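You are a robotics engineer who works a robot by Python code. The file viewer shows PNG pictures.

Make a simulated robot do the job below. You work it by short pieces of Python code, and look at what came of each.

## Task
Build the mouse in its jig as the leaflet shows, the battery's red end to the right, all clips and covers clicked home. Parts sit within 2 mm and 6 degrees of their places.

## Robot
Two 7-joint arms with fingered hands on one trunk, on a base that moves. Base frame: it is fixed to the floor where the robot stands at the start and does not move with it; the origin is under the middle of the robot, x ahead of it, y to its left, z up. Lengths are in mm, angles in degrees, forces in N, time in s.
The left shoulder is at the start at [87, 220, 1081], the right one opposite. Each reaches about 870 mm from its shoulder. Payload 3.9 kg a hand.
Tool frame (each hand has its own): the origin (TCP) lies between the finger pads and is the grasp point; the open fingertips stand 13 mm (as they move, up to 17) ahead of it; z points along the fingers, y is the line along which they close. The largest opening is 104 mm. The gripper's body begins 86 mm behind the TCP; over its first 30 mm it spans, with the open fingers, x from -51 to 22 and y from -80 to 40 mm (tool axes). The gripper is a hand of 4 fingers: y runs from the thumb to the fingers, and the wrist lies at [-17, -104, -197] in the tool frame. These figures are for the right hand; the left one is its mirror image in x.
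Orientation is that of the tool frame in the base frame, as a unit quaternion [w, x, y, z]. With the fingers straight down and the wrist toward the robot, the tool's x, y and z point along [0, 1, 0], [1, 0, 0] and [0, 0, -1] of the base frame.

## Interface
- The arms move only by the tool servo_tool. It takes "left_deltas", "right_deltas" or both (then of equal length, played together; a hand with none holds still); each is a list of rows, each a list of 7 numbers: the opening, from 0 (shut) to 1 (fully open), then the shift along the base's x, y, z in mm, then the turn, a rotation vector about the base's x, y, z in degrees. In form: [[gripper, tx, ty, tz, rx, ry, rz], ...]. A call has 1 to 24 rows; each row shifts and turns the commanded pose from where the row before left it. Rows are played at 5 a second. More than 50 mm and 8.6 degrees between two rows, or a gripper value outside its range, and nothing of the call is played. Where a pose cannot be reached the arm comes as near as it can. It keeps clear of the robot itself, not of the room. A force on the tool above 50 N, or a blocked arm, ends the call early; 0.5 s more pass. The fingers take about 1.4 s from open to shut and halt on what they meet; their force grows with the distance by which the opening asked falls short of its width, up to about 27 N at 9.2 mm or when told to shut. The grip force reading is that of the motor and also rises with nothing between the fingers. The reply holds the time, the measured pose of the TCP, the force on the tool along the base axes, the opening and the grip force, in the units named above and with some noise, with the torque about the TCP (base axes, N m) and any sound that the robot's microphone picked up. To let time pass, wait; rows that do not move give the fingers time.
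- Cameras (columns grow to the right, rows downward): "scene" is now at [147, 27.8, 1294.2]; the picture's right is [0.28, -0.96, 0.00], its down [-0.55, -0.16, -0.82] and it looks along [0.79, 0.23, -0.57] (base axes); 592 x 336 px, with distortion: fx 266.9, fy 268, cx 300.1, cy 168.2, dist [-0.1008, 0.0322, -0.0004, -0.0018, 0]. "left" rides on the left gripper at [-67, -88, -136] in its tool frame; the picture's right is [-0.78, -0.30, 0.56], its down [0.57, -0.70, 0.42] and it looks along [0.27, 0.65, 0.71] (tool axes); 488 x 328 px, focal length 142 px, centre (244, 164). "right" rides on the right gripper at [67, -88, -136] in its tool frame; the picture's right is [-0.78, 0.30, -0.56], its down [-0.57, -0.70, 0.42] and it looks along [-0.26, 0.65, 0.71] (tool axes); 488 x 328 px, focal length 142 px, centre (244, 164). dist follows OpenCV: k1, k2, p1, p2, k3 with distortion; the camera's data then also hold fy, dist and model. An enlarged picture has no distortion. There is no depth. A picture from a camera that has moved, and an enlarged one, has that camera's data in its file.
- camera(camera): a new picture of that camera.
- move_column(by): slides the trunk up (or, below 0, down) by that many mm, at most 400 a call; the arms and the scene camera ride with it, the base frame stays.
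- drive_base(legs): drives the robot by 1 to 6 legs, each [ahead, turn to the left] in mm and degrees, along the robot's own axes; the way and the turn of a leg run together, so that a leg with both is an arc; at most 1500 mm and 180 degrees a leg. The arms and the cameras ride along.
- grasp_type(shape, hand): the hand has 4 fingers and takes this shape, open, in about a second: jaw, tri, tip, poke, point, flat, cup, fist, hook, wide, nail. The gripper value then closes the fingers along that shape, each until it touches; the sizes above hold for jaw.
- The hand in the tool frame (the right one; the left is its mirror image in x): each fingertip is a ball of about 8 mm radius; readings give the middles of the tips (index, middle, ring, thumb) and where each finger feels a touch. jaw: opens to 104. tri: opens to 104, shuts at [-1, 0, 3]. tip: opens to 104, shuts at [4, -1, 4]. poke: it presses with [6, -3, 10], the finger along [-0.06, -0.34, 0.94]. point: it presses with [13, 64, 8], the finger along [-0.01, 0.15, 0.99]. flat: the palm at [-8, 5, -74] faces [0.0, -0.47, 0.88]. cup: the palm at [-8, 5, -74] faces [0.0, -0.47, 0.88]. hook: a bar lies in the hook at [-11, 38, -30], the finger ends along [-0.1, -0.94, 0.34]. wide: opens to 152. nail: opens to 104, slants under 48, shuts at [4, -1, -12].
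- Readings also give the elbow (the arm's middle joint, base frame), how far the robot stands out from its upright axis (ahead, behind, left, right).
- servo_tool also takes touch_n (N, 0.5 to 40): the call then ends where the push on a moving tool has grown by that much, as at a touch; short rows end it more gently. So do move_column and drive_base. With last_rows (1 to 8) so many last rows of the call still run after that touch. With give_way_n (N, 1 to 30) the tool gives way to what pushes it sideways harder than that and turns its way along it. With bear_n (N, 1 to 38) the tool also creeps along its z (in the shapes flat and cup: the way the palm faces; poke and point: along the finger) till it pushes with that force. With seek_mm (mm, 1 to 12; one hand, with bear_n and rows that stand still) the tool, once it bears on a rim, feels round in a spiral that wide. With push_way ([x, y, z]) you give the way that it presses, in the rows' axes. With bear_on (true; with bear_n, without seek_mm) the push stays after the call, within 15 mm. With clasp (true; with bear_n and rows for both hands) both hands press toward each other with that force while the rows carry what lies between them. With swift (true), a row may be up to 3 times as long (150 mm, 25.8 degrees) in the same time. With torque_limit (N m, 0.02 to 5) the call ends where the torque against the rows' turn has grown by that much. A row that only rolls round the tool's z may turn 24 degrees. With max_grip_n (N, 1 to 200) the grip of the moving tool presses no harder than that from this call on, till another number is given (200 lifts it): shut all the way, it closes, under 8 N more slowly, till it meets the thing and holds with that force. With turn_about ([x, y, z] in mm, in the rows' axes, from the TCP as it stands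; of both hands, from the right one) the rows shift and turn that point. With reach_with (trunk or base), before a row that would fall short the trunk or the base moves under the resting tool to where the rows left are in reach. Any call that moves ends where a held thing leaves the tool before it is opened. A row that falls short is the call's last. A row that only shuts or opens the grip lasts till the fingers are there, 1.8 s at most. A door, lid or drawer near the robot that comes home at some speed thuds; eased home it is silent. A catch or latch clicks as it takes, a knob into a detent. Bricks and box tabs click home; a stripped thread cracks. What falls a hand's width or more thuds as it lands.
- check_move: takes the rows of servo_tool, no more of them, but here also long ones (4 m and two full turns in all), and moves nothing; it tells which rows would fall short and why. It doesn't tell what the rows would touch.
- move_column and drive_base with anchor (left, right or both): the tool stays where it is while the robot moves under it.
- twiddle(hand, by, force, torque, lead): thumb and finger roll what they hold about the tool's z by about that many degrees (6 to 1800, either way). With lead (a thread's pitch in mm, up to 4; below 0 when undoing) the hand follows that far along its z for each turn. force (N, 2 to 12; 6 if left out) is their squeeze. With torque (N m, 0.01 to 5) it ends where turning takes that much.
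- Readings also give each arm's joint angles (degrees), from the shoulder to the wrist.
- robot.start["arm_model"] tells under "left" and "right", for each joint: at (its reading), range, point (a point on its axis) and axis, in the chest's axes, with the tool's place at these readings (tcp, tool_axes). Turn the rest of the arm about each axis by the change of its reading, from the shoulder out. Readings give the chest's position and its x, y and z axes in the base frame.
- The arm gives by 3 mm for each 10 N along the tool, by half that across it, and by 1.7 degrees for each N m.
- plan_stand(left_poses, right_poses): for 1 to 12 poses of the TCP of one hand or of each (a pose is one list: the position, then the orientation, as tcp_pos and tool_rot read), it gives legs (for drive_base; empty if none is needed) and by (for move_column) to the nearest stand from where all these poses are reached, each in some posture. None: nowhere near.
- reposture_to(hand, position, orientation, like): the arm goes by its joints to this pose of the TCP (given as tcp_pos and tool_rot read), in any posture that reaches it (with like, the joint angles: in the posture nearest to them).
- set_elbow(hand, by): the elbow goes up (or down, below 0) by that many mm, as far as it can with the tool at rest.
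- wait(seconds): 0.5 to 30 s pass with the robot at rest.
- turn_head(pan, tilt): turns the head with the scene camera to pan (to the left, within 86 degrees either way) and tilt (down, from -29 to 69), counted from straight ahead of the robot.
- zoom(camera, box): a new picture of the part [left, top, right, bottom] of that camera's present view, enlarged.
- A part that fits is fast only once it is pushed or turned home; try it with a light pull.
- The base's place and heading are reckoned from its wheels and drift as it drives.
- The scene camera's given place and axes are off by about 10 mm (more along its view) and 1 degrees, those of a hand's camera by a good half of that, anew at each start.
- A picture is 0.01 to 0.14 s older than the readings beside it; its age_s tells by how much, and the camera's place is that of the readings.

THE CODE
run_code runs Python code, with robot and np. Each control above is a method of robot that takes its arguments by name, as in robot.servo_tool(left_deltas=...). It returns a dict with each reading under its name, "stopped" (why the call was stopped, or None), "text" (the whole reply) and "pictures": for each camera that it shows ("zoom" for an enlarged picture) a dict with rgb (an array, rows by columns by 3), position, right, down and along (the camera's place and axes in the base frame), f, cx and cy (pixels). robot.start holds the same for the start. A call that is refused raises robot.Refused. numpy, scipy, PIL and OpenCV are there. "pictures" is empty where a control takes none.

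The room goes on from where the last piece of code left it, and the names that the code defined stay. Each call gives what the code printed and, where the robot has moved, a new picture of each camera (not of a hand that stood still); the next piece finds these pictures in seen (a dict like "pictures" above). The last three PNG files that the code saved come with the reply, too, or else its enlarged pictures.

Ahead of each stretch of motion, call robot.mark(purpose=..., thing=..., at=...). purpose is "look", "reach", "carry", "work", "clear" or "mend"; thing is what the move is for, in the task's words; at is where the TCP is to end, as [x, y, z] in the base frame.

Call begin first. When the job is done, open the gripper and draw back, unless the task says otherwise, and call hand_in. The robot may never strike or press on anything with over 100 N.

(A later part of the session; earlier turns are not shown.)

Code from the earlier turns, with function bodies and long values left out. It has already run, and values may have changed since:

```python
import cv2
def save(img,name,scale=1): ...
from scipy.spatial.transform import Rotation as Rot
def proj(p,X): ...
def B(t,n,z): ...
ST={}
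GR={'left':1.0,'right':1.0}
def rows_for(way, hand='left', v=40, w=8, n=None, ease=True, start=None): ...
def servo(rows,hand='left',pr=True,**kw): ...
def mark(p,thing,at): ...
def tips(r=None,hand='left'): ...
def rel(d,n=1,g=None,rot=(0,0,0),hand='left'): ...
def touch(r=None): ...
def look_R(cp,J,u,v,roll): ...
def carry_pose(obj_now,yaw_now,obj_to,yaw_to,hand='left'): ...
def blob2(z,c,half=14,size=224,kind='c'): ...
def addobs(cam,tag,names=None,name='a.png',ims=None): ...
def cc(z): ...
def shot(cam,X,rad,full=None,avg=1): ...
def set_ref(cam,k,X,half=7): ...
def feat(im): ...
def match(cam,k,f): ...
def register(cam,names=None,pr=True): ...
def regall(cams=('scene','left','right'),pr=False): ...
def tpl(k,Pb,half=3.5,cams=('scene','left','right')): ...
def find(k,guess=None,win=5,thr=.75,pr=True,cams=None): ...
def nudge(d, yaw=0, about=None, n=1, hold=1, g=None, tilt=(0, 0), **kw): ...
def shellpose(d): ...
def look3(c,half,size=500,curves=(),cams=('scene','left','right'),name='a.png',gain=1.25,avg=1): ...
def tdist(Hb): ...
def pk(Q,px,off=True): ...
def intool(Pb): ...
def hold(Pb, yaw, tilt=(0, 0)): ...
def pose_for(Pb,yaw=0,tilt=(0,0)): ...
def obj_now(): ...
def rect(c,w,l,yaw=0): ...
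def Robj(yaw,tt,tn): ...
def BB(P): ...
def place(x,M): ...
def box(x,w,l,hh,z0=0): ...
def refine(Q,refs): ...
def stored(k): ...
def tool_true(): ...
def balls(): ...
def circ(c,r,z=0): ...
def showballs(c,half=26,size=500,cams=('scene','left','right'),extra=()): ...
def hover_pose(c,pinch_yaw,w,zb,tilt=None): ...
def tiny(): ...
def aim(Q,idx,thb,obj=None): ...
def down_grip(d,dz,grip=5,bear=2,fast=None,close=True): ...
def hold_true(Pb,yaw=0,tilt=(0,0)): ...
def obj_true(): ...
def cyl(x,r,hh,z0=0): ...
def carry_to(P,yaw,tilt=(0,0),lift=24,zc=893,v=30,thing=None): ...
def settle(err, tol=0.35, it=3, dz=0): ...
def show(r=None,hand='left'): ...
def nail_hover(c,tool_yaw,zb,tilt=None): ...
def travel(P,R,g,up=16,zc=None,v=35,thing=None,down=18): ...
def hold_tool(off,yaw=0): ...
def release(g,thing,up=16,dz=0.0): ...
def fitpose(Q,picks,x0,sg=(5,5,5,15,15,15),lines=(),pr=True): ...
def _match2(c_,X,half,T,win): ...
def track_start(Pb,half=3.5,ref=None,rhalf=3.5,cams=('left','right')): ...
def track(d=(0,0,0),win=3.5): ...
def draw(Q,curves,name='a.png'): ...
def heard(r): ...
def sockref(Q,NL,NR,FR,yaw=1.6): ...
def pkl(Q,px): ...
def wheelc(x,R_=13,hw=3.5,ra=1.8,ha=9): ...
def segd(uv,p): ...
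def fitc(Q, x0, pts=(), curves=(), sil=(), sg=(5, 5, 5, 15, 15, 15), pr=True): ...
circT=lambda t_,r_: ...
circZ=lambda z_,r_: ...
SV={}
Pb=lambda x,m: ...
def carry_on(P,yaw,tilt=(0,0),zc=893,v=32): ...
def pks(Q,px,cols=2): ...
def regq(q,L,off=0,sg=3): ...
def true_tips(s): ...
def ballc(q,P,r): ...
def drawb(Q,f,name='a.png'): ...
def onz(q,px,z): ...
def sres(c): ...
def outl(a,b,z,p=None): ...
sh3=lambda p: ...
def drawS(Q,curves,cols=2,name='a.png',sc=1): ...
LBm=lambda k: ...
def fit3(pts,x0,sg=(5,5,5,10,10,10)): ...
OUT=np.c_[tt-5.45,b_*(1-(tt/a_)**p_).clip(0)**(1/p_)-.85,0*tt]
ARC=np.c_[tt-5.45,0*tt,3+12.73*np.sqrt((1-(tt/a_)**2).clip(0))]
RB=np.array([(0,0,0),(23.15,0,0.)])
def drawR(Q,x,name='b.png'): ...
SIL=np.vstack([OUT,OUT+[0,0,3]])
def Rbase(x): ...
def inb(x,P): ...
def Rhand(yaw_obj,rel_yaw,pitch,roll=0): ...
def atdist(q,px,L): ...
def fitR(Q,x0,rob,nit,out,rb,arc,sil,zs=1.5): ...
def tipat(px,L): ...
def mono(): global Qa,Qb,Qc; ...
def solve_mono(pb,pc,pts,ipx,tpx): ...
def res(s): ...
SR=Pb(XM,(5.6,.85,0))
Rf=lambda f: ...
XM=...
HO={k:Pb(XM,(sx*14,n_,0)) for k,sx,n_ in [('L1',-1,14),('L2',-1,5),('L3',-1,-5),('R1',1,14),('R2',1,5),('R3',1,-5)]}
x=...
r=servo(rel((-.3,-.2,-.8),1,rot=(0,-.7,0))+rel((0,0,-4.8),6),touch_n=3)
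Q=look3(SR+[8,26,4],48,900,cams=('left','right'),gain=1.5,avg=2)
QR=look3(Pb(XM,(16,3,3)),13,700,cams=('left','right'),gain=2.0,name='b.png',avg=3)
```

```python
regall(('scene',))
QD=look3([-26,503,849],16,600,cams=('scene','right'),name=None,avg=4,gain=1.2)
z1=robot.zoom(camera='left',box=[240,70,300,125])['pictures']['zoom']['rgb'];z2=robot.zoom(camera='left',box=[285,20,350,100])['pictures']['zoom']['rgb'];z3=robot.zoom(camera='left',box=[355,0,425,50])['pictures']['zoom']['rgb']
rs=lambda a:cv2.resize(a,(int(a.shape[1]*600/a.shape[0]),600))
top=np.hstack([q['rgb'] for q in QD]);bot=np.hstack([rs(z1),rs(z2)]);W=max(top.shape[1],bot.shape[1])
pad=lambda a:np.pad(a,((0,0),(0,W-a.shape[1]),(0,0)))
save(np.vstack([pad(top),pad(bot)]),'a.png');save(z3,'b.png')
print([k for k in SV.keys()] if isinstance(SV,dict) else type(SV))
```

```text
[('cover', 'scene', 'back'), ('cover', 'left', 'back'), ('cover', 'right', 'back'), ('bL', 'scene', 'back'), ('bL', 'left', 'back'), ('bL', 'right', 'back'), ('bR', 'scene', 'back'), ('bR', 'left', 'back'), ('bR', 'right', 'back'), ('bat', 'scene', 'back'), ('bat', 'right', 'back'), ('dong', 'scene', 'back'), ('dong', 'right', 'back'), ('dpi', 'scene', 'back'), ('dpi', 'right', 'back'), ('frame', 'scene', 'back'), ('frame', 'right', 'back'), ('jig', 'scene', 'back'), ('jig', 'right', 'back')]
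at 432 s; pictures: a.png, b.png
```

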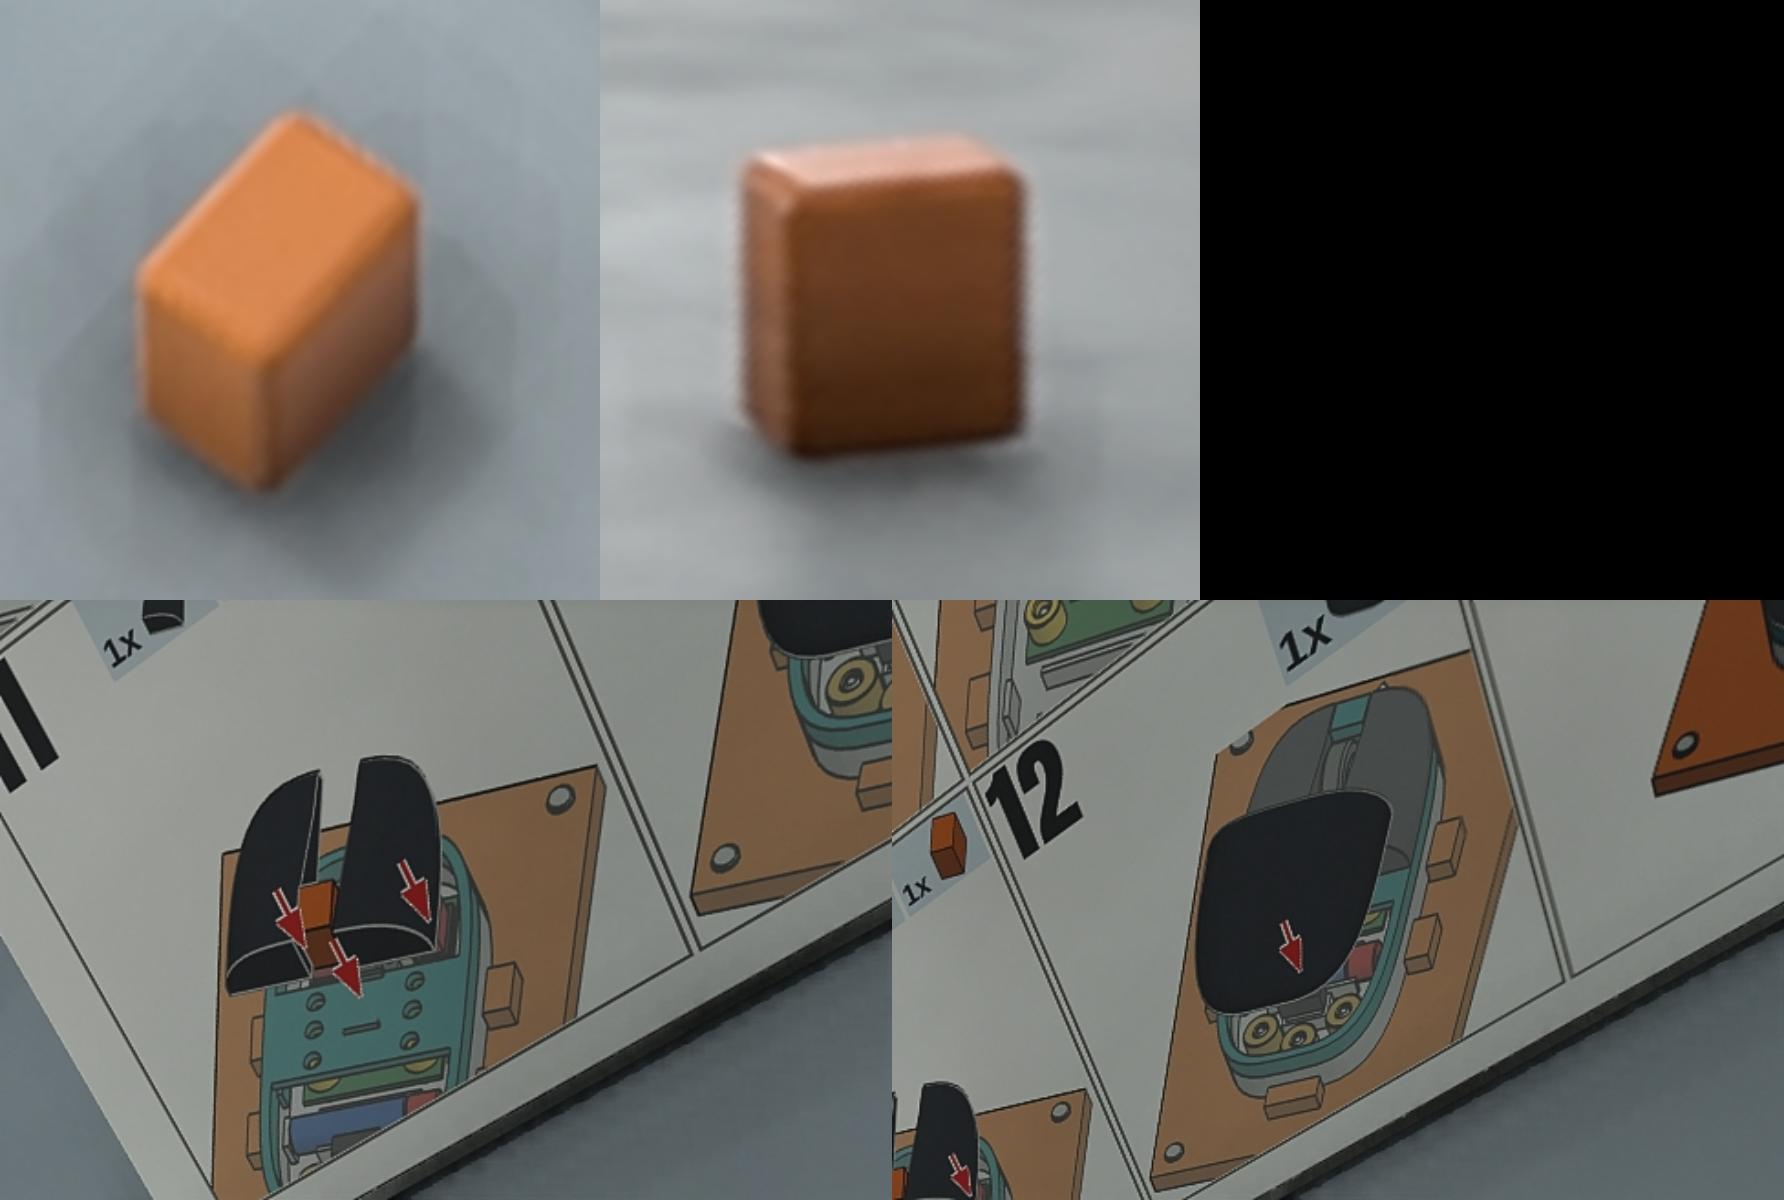

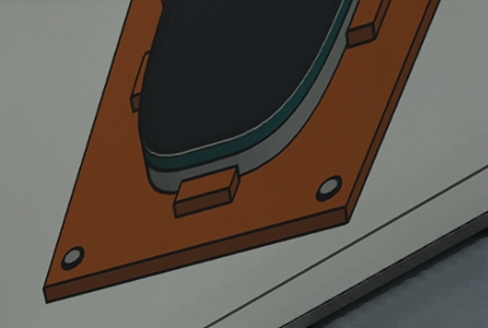

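```python
def rbox(a,b,h,r=1.0):
    P=[]
    for sx in(-1,1):
        for sy in(-1,1):
            for sz in(0,1):
                c=np.array([sx*(a/2-r),sy*(b/2-r),r+sz*(h-2*r)])
                for th in np.radians([0,30,60,90]):
                    for ph in np.radians([0,30,60,90]):
                        P.append(c+r*np.array([sx*np.cos(th)*np.cos(ph),sy*np.sin(th)*np.cos(ph),(2*sz-1)*np.sin(ph)]))
    return np.array(P)
DP=rbox(9,14,15)
sil=[(139,330),(141,390),(200,455),(330,428),(419,280),(417,320),(360,147),(220,172),(180,218),(743,250),(745,380),(900,451),(980,443),(1028,250),(1027,380),(860,140),(930,135)]
XD=fitc(QD,[-26,503,841.1,3,0,0],sil=[(DP,sil)],sg=(5,5,1,10,.1,.1))
def hull(q,x,M):
    from scipy.spatial import ConvexHull
    X=place(x,M);v=ConvexHull(proj(q,X)).vertices;return X[np.r_[v,v[0]]]
def drawH(Q,x,M,name='b.png'):
    ims=[]
    for q in Q:
        im=q['rgb'].copy();cv2.polylines(im,[(proj(q,hull(q,x,M))*16).round().astype(np.int32)],False,(0,255,0),1,cv2.LINE_AA,4);ims.append(im)
    save(np.hstack(ims),name)
drawH(QD,XD,DP)
QS=look3([-15,530,849],45,800,cams=('scene','right'),name='a.png',avg=2,gain=1.2)
```

```text
pose [-26.89 502.31 841.57   3.02   0.01  -0.01] sd [0.1  0.08 0.09 1.33 0.1  0.1 ] res [0.1, 0.1, -0.2, -0.3, 0.1, 0.1, 0.2, -0.3, -0.1, 0.3, 0.3, -0.1, -0.1, 0.1, 0.1, -0.2, -0.2]
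at 432 s; pictures: b.png, a.png
```

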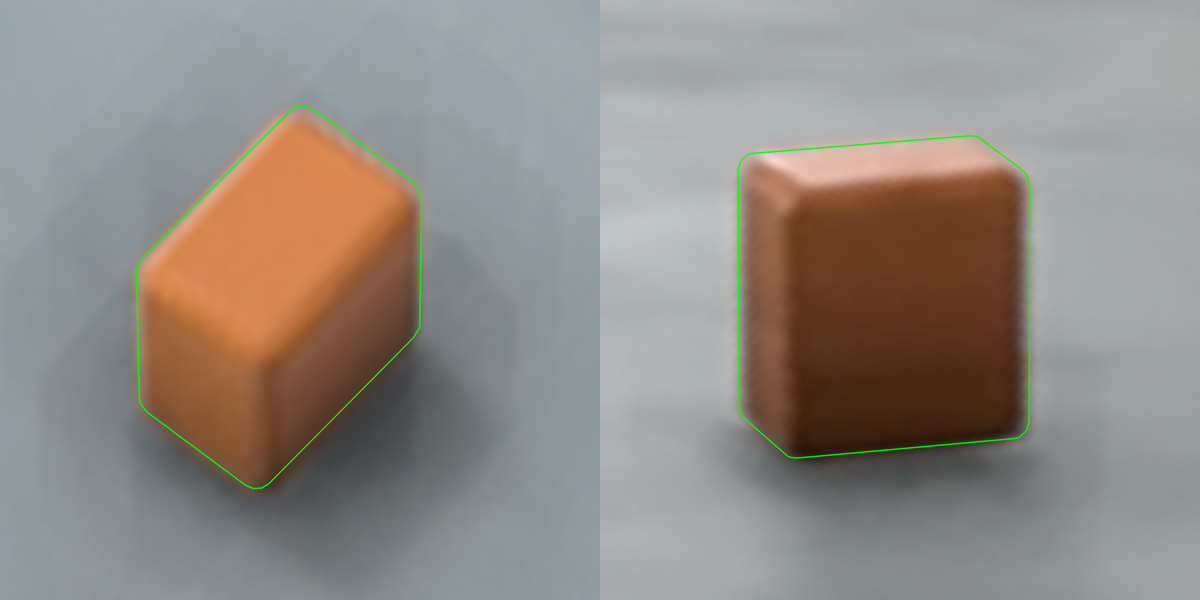

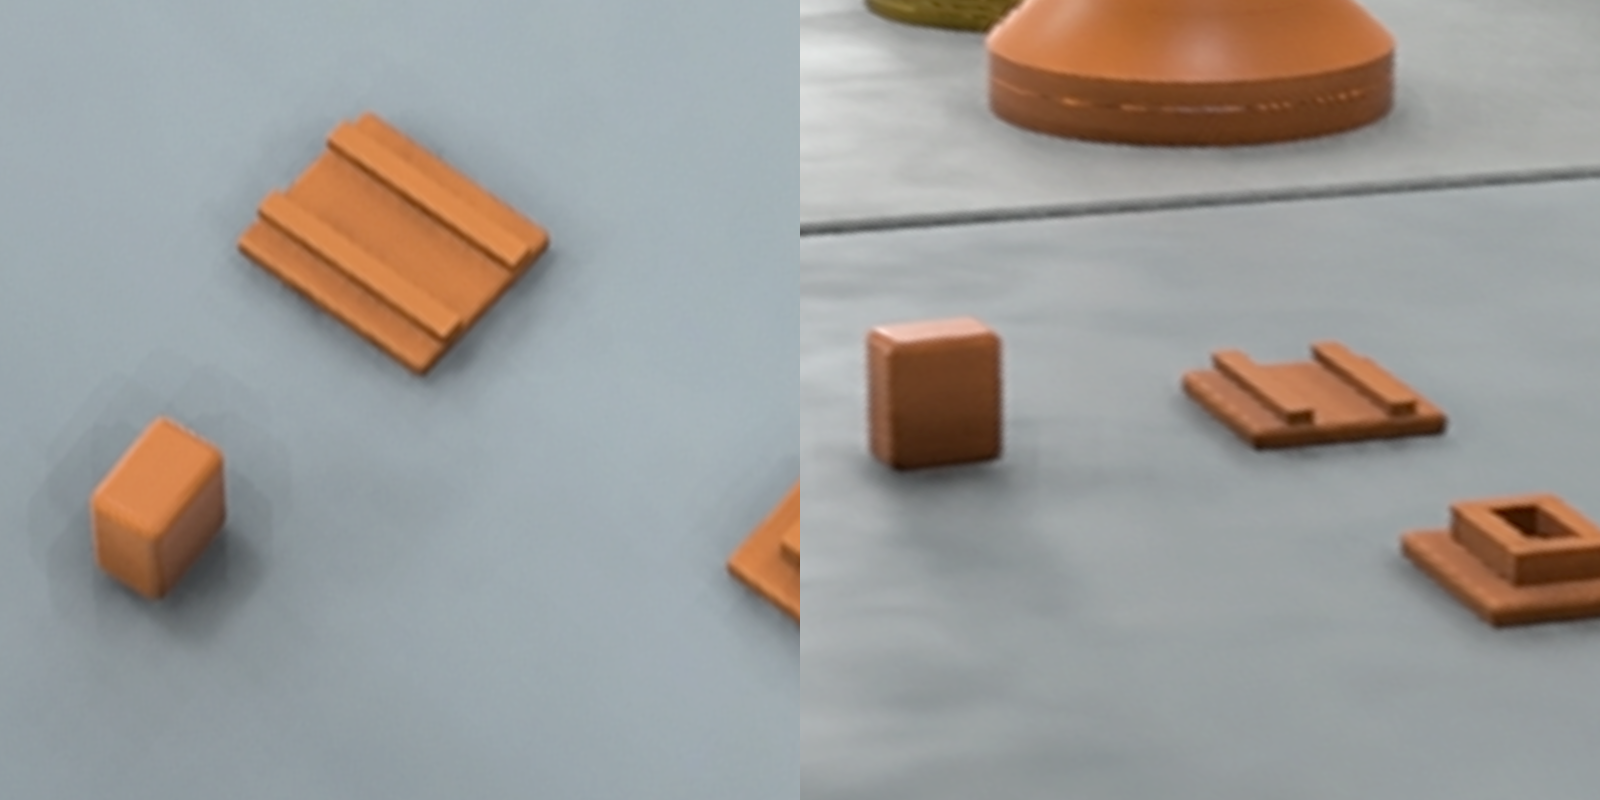

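```python
P,R=nail_hover(XD[:2],13,871)
mark('clear','right button',ST['left'][0]+[0,0,20])
r=servo(rel((0,0,1.2),1,g=.585)+rel((0,0,1.2),1,g=.585));touch();print(GR)
p0,R0=ST['left']
Rf=lambda f:Rot.from_rotvec(Rot.from_matrix(R@R0.T).as_rotvec()*f).as_matrix()@R0
u=(P-p0);u[2]=0;u/=np.linalg.norm(u)
w1=p0+B(0,-1.5,12);w2=p0+u*12+[0,0,28];w3=p0+u*70;w3[2]=902;w4=P-u*40;w4[2]=P[2]+28
way=[(w1,R0,.585),(w2,R0,.585),(w3,Rf(.2),.4),(w4,Rf(.95),.165),(P+[0,0,7],R,.165),(P,R,.165)]
rows=rows_for(way,'left',36,8);print(len(rows),robot.check_move(left_deltas=rows)['text'][:200])
```

```text
t433.2 tcp [346.5 567.1 872.7] yaw 7.8 tilt [3.2 1.3] F [-0.   0.4  1.5] w 59.6 g 0.0 cz 1270.8  
['left_touch: [-, -, -, [-0.1, -33.9, 5.8]]']
{'left': 0.585, 'right': 1.0}
14 every row is in reach
left fingertips at the last pose, as now bent (base frame): [[398.0, 367.0, 862.0], [359.0, 351.0, 914.0], [342.0, 360.0, 921.0], [346.0, 318.0, 863.0]]
at 433 s; pictures: scene, left
```

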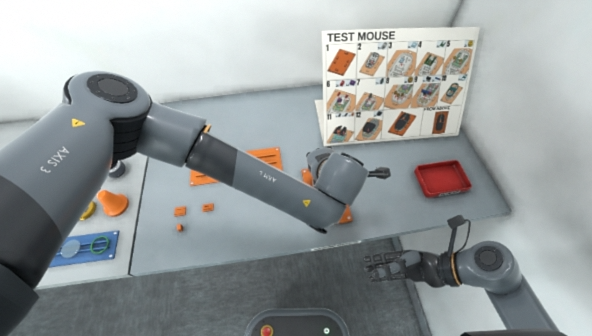

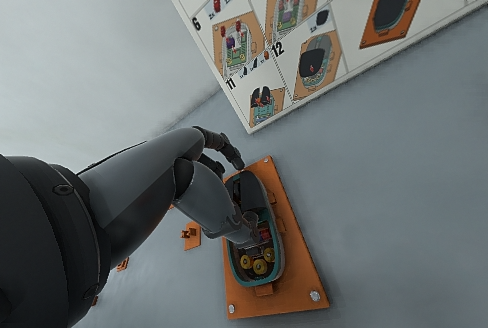

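```python
mark('reach','DPI button',P-[0,0,8.5])
r=servo(rows+rel((0,0,0),2,g=.165));tips()
regall(('scene','right'));register('left',['jFL','jFR','jNL','jNR','tNR','tFR','tNL','tFL'])
Q=look3([-27,502,860],24,600,gain=1.3,avg=2)
QJ=look3([338,548,870],62,900,cams=('scene','right'),name='b.png',gain=1.4,avg=3)
```

```text
t437.0 tcp [-32.1 504.7 860.3] yaw 12.8 tilt [-0.  -0.2] F [-0.2 -0.6  0.2] w 17.2 g 0.0 cz 1270.8  
tool idx [ -9.   15.6 -11.6] thb [ -0.7 -17.3 -13.4] | idx [-26.8 521.9 871.8] thb [-27.6 488.  873.7] mid [-27.22 504.94 872.8 ] pinch yaw -1.4
left ['tNL'] max res 0.01 d [-0.02 -0.04 -0.01 -3.09  0.87  0.31]
at 437 s; pictures: scene, left, a.png, b.png
```

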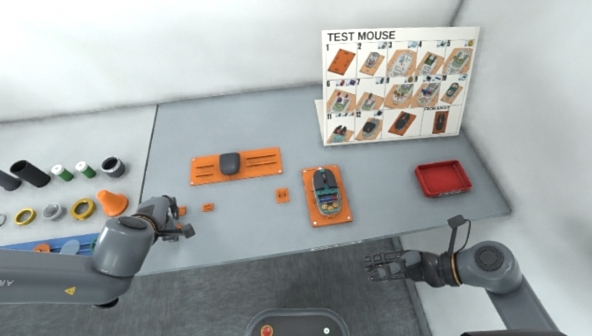

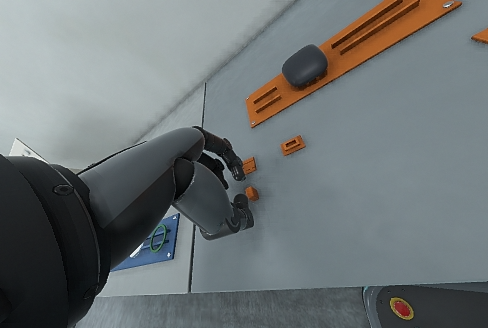

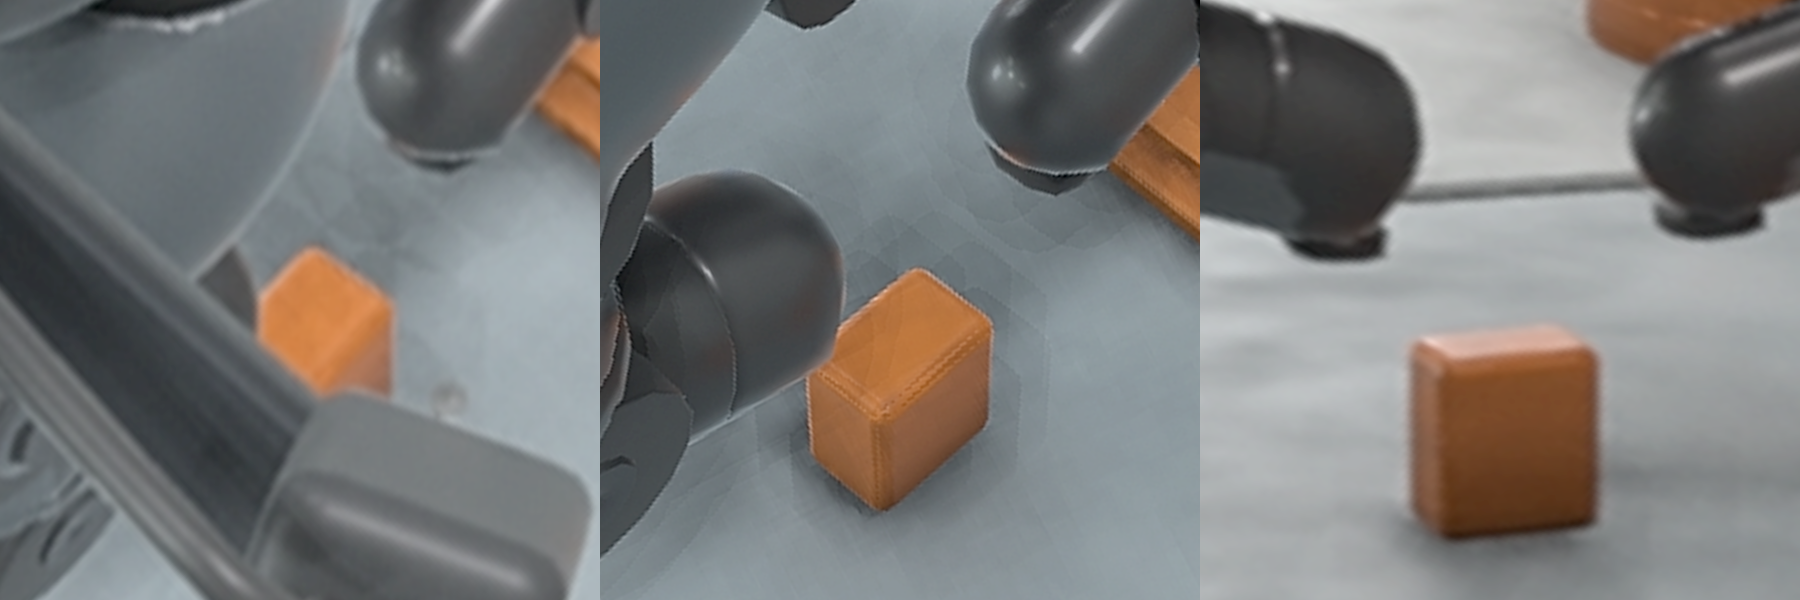

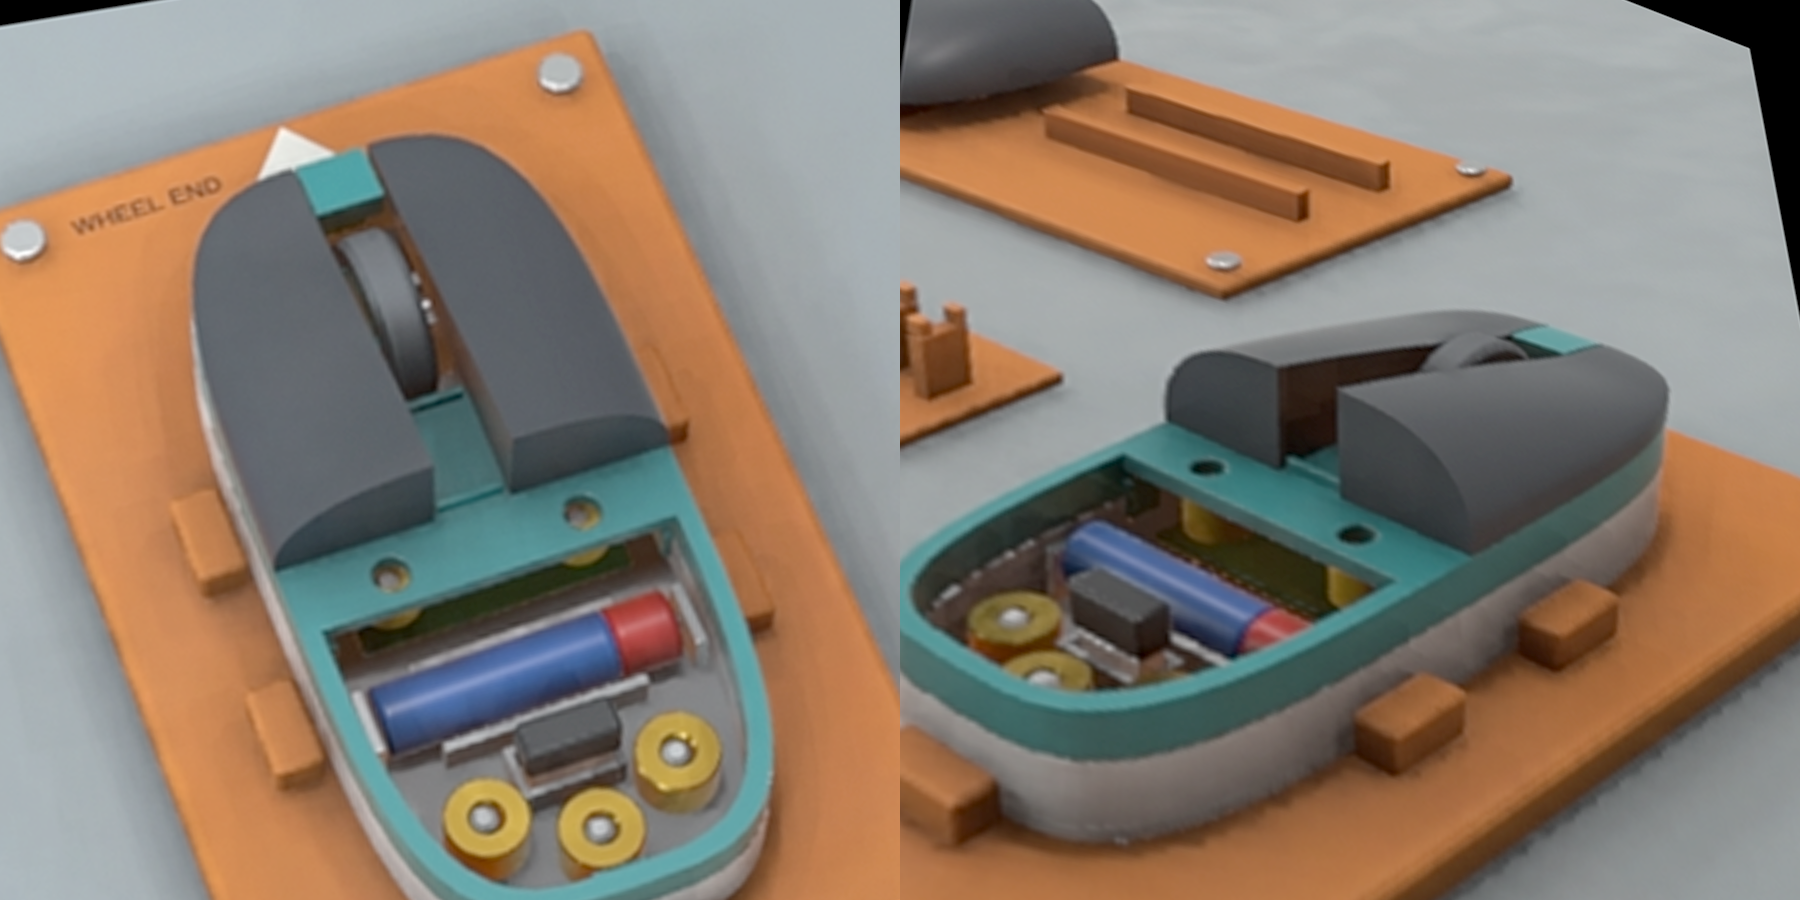

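```python
x=fitc(Q,XD,sil=[(DP,[(809,400),(810,440),(845,488),(935,467),(991,370),(989,410),(955,292),(890,288),(860,309),(1413,400),(1414,490),(1500,534),(1560,528),(1598,400),(1597,480),(1480,331),(1530,327)])],sg=(5,5,5,10,.1,.1))
m=aim(Q,[None,(1055,82),(1715,130)],[None,(735,280),(1322,138)])
print('to go',(x[:3]+[0,0,15+5.9]-m).round(2))
XM=fitpose(QJ,[((14,-5,0),[(582,513),(1356,534)]),((-14,-5,0),[(390,576),(1207,467)]),((-5.6,.85,15.55),[(433,464),(1280,368)]),((5.6,.85,15.55),[(513,437),(1339,389)]),((28.7,.9,.1),[(669,443),(1470,552)]),((-28.7,.9,.1),[(275,572),(1168,422)]),((5,60,4),[(366,149),(1597,344)]),((-5,60,4),[(296,170),(1548,325)])],XM,sg=(3,3,1,3,.05,.05))
Rm_=Robj(*XM[3:6])
for nm,px in dict(LRIT=[(433,464),(1280,368)],RRIT=[(513,437),(1339,389)],RRIB=[(511,493),(1341,496)],RROB=[(669,443),(1470,552)],LROB=[(275,572),(1168,422)]).items(): print(nm,inb(XM,pk(QJ,px)[0]))
```

```text
pose [-26.3  501.64 841.74   2.94   0.01  -0.  ] sd [0.11 0.11 0.08 1.96 0.1  0.1 ] res [-0.0, -0.1, -0.5, -0.1, 0.2, 0.2, 0.6, 0.1, -0.0, 0.9, 1.0, 0.1, 0.1, -0.2, -0.2, -0.1, -0.1]
idx [-28.13 519.76 872.41] 0.47 thb [-28.35 487.52 873.75] 0.26 mid [-28.24 503.64 873.08] yaw -0.4 gap 17.6 | vs reading [-1.  -1.3  0.3] true tool [-10.3  13.3 -11. ] [ -3.  -18.1 -12.2]
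to go [  1.94  -2.   -10.44]
pose [338.21 538.58 867.89  -0.01  -0.49  -0.04] sd [0.05 0.08 0.08 0.12 0.12 0.05] maxres 0.88
LRIT [-5.6  1.2 15.5]
RRIT [ 5.7  0.8 16.2]
RRIB [5.7 1.2 0.2]
RROB [28.8  0.6  0.8]
LROB [-28.7   1.3  -0.3]
at 437 s; pictures: none, as the robot has not moved
```

```python
XD=x.copy()
r=servo(rel((3.2,-2.0,-4),2)+rel((0,0,-5.5),2)+rel((0,0,0),1));tips();touch()
regall(('right',));register('left',['tNR','tFR','tNL','tFL'])
Q=look3([-26.3,501.6,856],18,800,cams=('left','right'),gain=1.3,avg=3)
```

```text
t438.2 tcp [-28.6 502.9 848.5] yaw 12.8 tilt [-0.1 -0.1] F [ 0.   0.4 -0.3] w 17.2 g 0.0 cz 1270.8  
tool idx [ -9.   15.6 -11.6] thb [ -0.7 -17.3 -13.4] | idx [-23.2 520.1 860.1] thb [-24.  486.2 861.9] mid [-23.63 503.13 860.99] pinch yaw -1.4
[]
left ['tNL'] max res 0.01 d [ 0.01 -0.03 -0.01 -3.32 -0.5  -0.11]
at 438 s; pictures: scene, left, a.png
```

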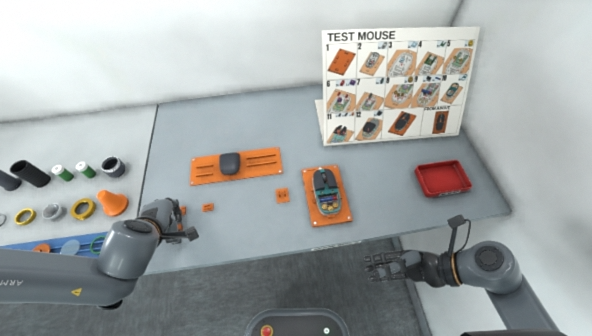

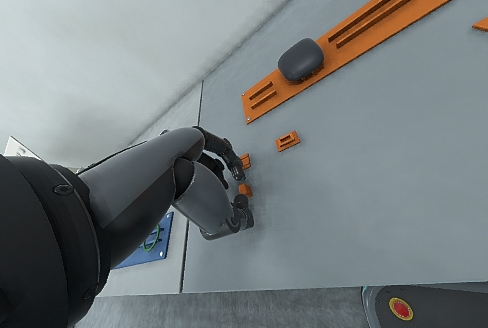

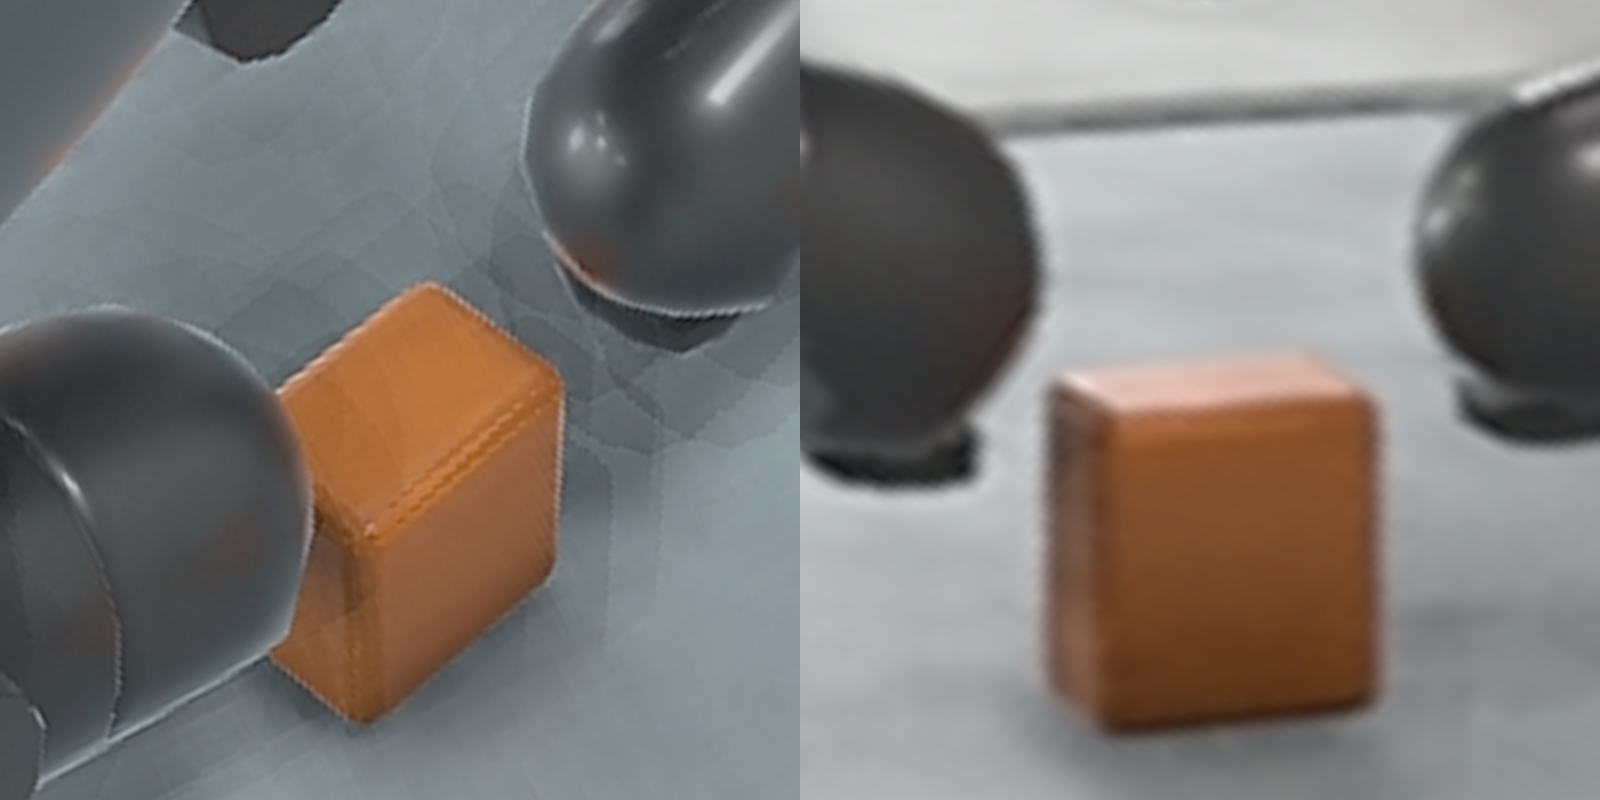

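```python
S=[(564,450),(558,540),(450,660),(410,692),(320,694),(290,668),(500,324),(470,302),(350,337),(310,367),(1048,500),(1050,620),(1250,722),(1150,730),(1382,500),(1380,640),(1200,362),(1290,354)]
for dims in [(9,14,15),(8.6,13.6,15),(8.5,13.5,15),(9,13.5,15)]:
    print(dims,end=' ');x=fitc(Q,XD,sil=[(rbox(*dims),S)],sg=(5,5,5,10,.1,.1))
I=pk(Q,[(678,160),(1570,250)]);T=pk(Q,[(110,505),(868,265)]);print(I,T,inb(x,I[0]),inb(x,T[0]))
```

```text
(9, 14, 15) pose [-25.99 501.51 841.77   7.53   0.    -0.01] sd [0.1  0.11 0.09 1.32 0.1  0.1 ] res [0.1, 0.1, -0.1, 0.1, -0.3, -0.1, 0.4, 0.4, 0.1, -0.1, 1.0, 1.1, 0.1, 0.2, -0.3, -0.3, -0.1, -0.0]
(8.6, 13.6, 15) pose [-25.91 501.71 841.82   8.31   0.01  -0.03] sd [0.12 0.14 0.09 1.32 0.1  0.1 ] res [-0.0, 0.0, -0.2, 0.0, -0.7, -0.5, 0.5, 0.4, -0.2, -0.4, 0.6, 0.6, 0.0, 0.2, -0.4, -0.3, -0.1, -0.1]
(8.5, 13.5, 15) pose [-25.88 501.76 841.84   8.46   0.01  -0.03] sd [0.13 0.14 0.09 1.33 0.1  0.1 ] res [-0.0, 0.0, -0.2, 0.0, -0.8, -0.6, 0.5, 0.4, -0.3, -0.5, 0.4, 0.5, -0.0, 0.2, -0.4, -0.3, -0.1, -0.1]
(9, 13.5, 15) pose [-25.95 501.6  841.8    6.8    0.    -0.01] sd [0.11 0.13 0.09 1.43 0.1  0.1 ] res [0.1, 0.1, -0.1, 0.1, -0.6, -0.5, 0.3, 0.2, 0.0, -0.1, 0.7, 0.7, 0.1, 0.2, -0.5, -0.4, -0.1, -0.1]
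(array([-25.16, 518.  , 861.83]), 0.65) (array([-25.46, 485.5 , 863.28]), 0.6) [ 2.7 16.2 20. ] [ -1.4 -16.   21.5]
at 438 s; pictures: none, as the robot has not moved
```

```python
r=servo(rel((.5,0,.5),1,g=.165)+rel((0,0,0),3,g=0.0),max_grip_n=5);tips();touch()
regall(('right',));register('left',['tNR','tFR','tNL','tFL'])
Q=look3([-26.3,501.6,856],18,800,cams=('left','right'),gain=1.3,avg=3)
```

```text
t439.8 tcp [-28.1 503.1 848.6] yaw 12.8 tilt [-0.  -0.2] F [0.4 0.  1.1] w 6.3 g 5.4 cz 1270.8  
tool idx [ -8.    9.4 -11.7] thb [  0.1 -14.7 -13.3] | idx [-22.4 514.1 860.3] thb [-24.9 488.8 861.9] mid [-23.65 501.46 861.1 ] pinch yaw -5.8
['left_mean force: [0.03, 0.03, 0.42]', 'left_touch: [[-4.2, 4.9, -5.6], -, -, [-1.2, -9.0, -4.8]]']
left ['tNL'] max res 0.01 d [ 0.01 -0.03 -0.01 -2.78 -0.39 -0.08]
at 440 s; pictures: scene, left, a.png
```

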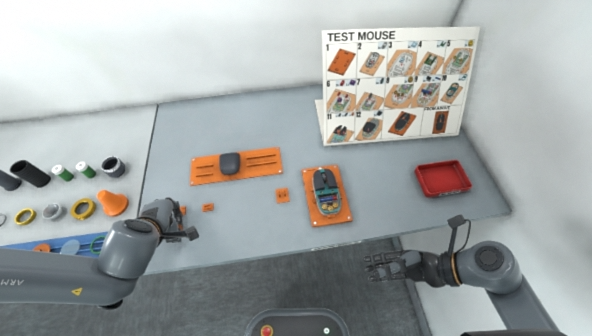

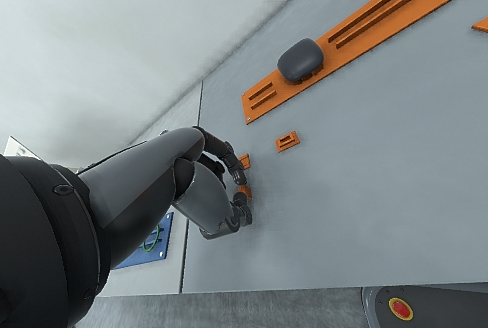

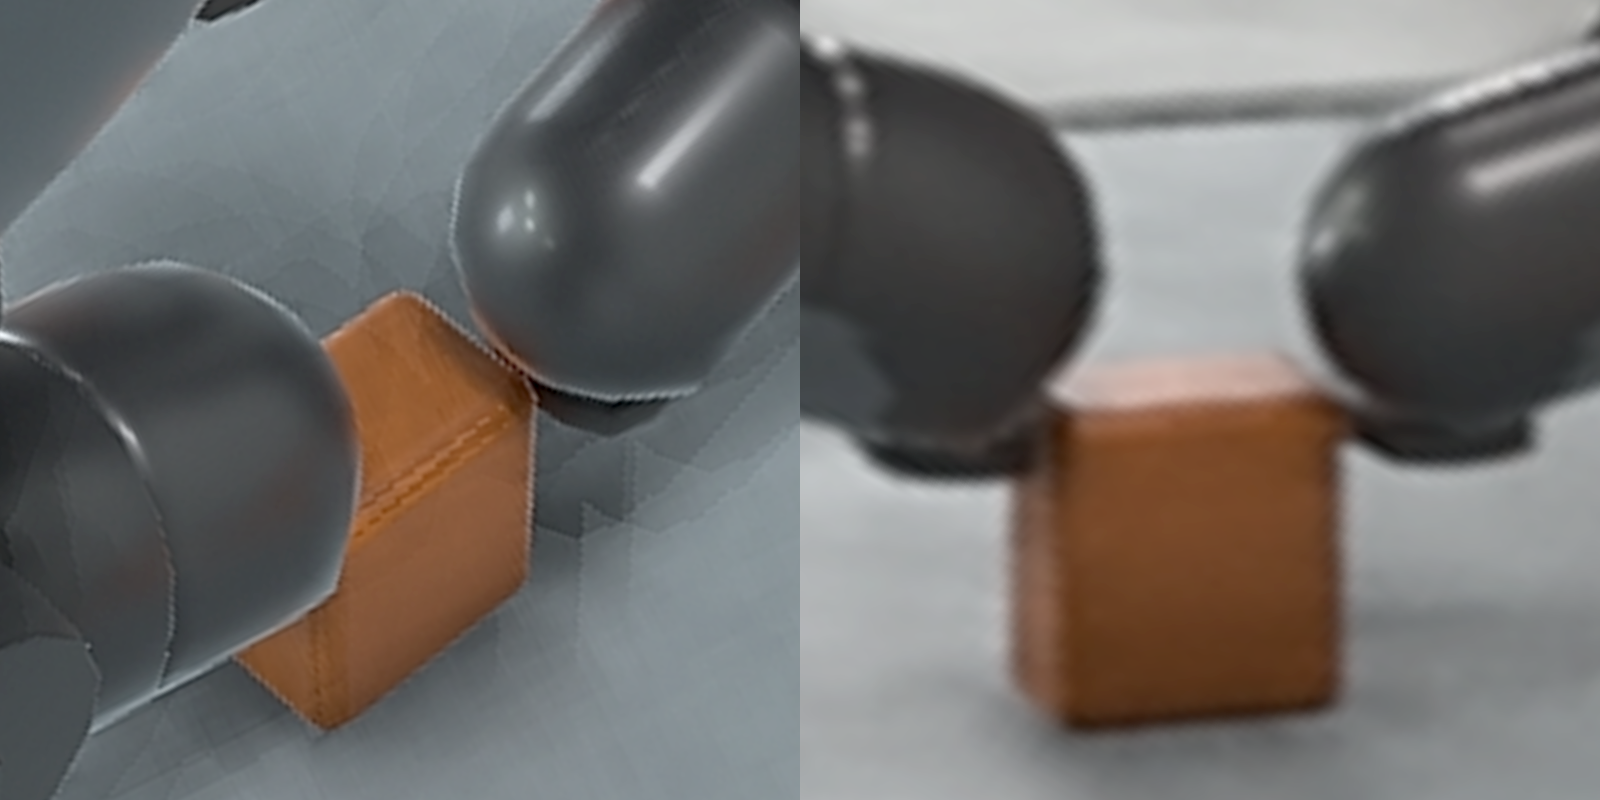

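```python
S=[(535,450),(530,550),(430,657),(380,699),(290,704),(255,673),(460,327),(435,306),(350,321),(1012,520),(1013,620),(1200,720),(1120,728),(1342,500),(1338,640),(1180,362),(1260,355)]
x=fitc(Q,XD,sil=[(rbox(9,13.7,15),S)],sg=(5,5,5,4,2,2))
SD=Pb(XM,(0,10,0));print(SD)
hold(x[:3],4.0,(0,0))
r=carry_to(SD+[0,0,19],XM[3],lift=16,zc=896,v=36,thing='DPI button');tips()
regall(('scene','right'));register('left',['jFL','jFR','jNL','jNR','tNR','tFR'])
Q=look3(SD+[0,0,20],24,800,cams=('left','right'),gain=1.4,avg=3)
```

```text
pose [-26.36 499.98 841.82   4.77  -0.33  -0.89] sd [0.13 0.13 0.09 1.47 0.87 0.89] res [0.0, 0.1, 0.0, 0.0, -0.3, -0.2, 0.3, 0.2, -0.0, 0.7, 0.8, 0.2, 0.1, -0.3, -0.1, -0.0, -0.1]
[338.21431745 548.58215259 867.80734621]
['left_touch: [[-3.6, 4.9, -4.9], -, -, [-1.7, -9.0, -5.5]]']
t445.4 tcp [339.4 550.1 892.9] yaw 9.0 tilt [ 0.2 -0.3] F [ 0.4 -0.3  0.1] w 5.9 g 5.0 cz 1271.3  
['left_touch: [[-2.7, 5.4, -4.2], -, -, [-2.0, -8.8, -4.7]]']
tool idx [ -8.    9.4 -11.7] thb [ -0.3 -13.9 -13.2] | idx [345.8 560.7 904.6] thb [341.8 536.5 906.2] mid [343.83 548.63 905.37] pinch yaw -9.3
scene no marks
left ['jFR', 'jNL', 'jNR'] max res 0.06 d [ 0.02  0.    0.08 -1.92 -0.28  2.51]
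at 445 s; pictures: scene, left, a.png
```

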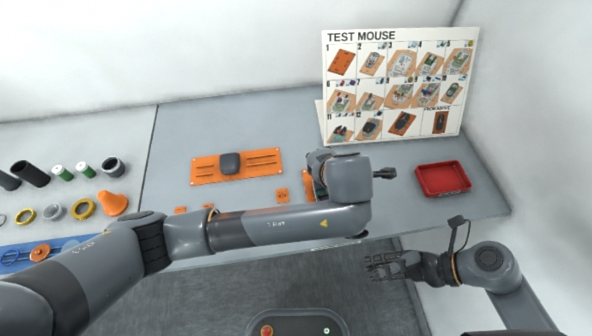

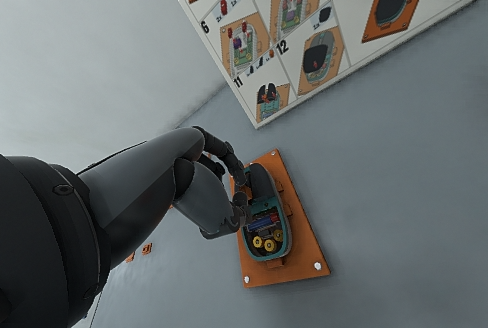

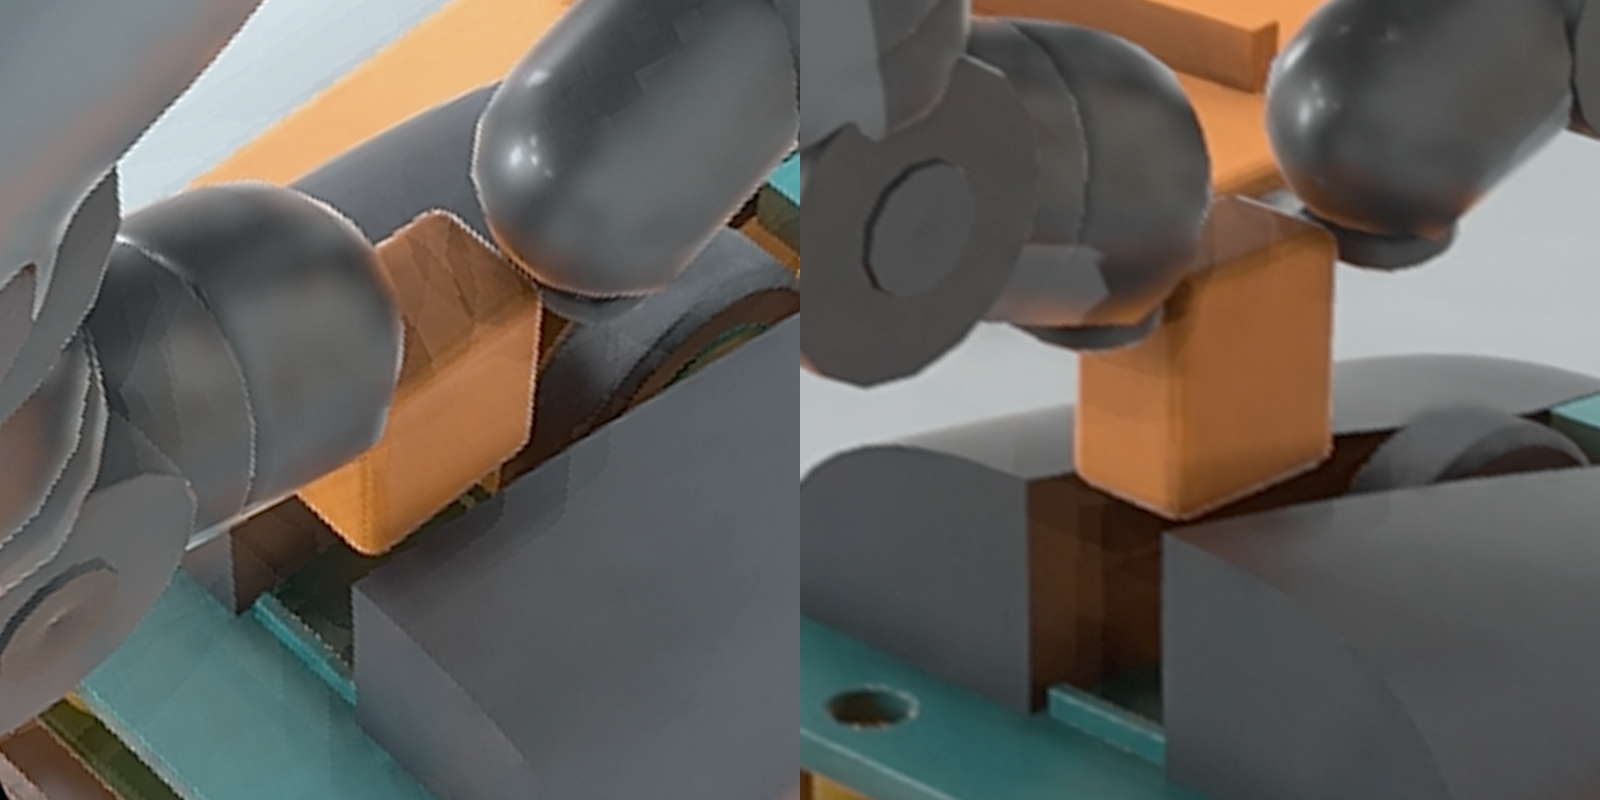

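```python
cL_b,cL_t,cR_t=[Pb(XM,m_) for m_ in((-5.6,1.0,.1),(-5.6,1.0,15.65),(5.7,.9,15.9))]
print(pk(Q,[(236,614),(1030,714)]),cL_b,pk(Q,[(353,586),(1163,532)]),cR_t)
refine(Q,[(cL_b,[(236,614),(1030,714)]),(cL_t,[None,(1028,480)]),(cR_t,[(353,586),(1163,532)])])
S=[(538,340),(532,420),(460,499),(410,535),(330,523),(310,505),(480,238),(460,222),(400,228),(1078,400),(1076,450),(1120,497),(1250,492),(1300,472),(1333,300),(1331,420),(1290,213),(1260,203)]
for dims in [(9,14,15),(9,13.6,15)]: x=fitc(Q,[*obj_now(),0,0,0],sil=[(rbox(*dims),S)],sg=(5,5,5,5,5,5))
x=fitc(Q,x,sil=[(DP,S)],sg=(5,5,5,5,5,5));drawH(Q,x,DP);print('want',SD)
I=pk(Q,[(593,175),(1383,112)]);T=pk(Q,[(255,335),(1085,185)]);print(I,T,inb(x,I[0]),inb(x,T[0]))
```

```text
(array([332.71, 539.21, 868.27]), 0.04) [332.61240134 539.58446661 867.98107852] (array([344.27, 538.92, 884.31]), 0.02) [343.90180838 539.61825566 883.78892932]
view 0 [[-0.27, 0.11], [-0.27, 0.37]]
view 1 [[-0.17, -0.1], [-0.15, -0.21], [-0.24, -0.16]]
pose [339.33 548.34 883.36   0.39  -0.44  -1.07] sd [0.17 0.17 0.12 1.33 1.05 1.25] res [-0.1, 0.0, -0.2, -0.1, 0.1, 0.1, 0.1, 0.0, -0.1, -0.1, -0.2, -0.0, -0.1, -0.2, 0.1, 0.2, -0.1, -0.2]
pose [339.57 548.08 883.49  -1.91  -1.8   -2.13] sd [0.17 0.16 0.14 1.56 1.11 1.34] res [-0.2, -0.0, -0.1, -0.1, 0.0, 0.0, -0.1, -0.1, -0.3, -0.1, -0.3, -0.2, -0.2, -0.1, 0.0, 0.1, -0.2, -0.2]
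pose [339.35 548.33 883.36   0.24  -0.54  -1.25] sd [0.17 0.17 0.12 1.35 1.05 1.26] res [-0.1, 0.0, -0.2, -0.1, 0.1, 0.2, 0.1, 0.0, -0.1, -0.1, -0.2, -0.0, -0.1, -0.2, 0.1, 0.2, -0.1, -0.2]
want [338.21431745 548.58215259 867.80734621]
(array([343.49, 559.  , 904.53]), 0.09) (array([339.31, 537.53, 904.88]), 0.35) [ 4.6 10.5 21.2] [  0.4 -11.   21.4]
at 445 s; pictures: b.png
```

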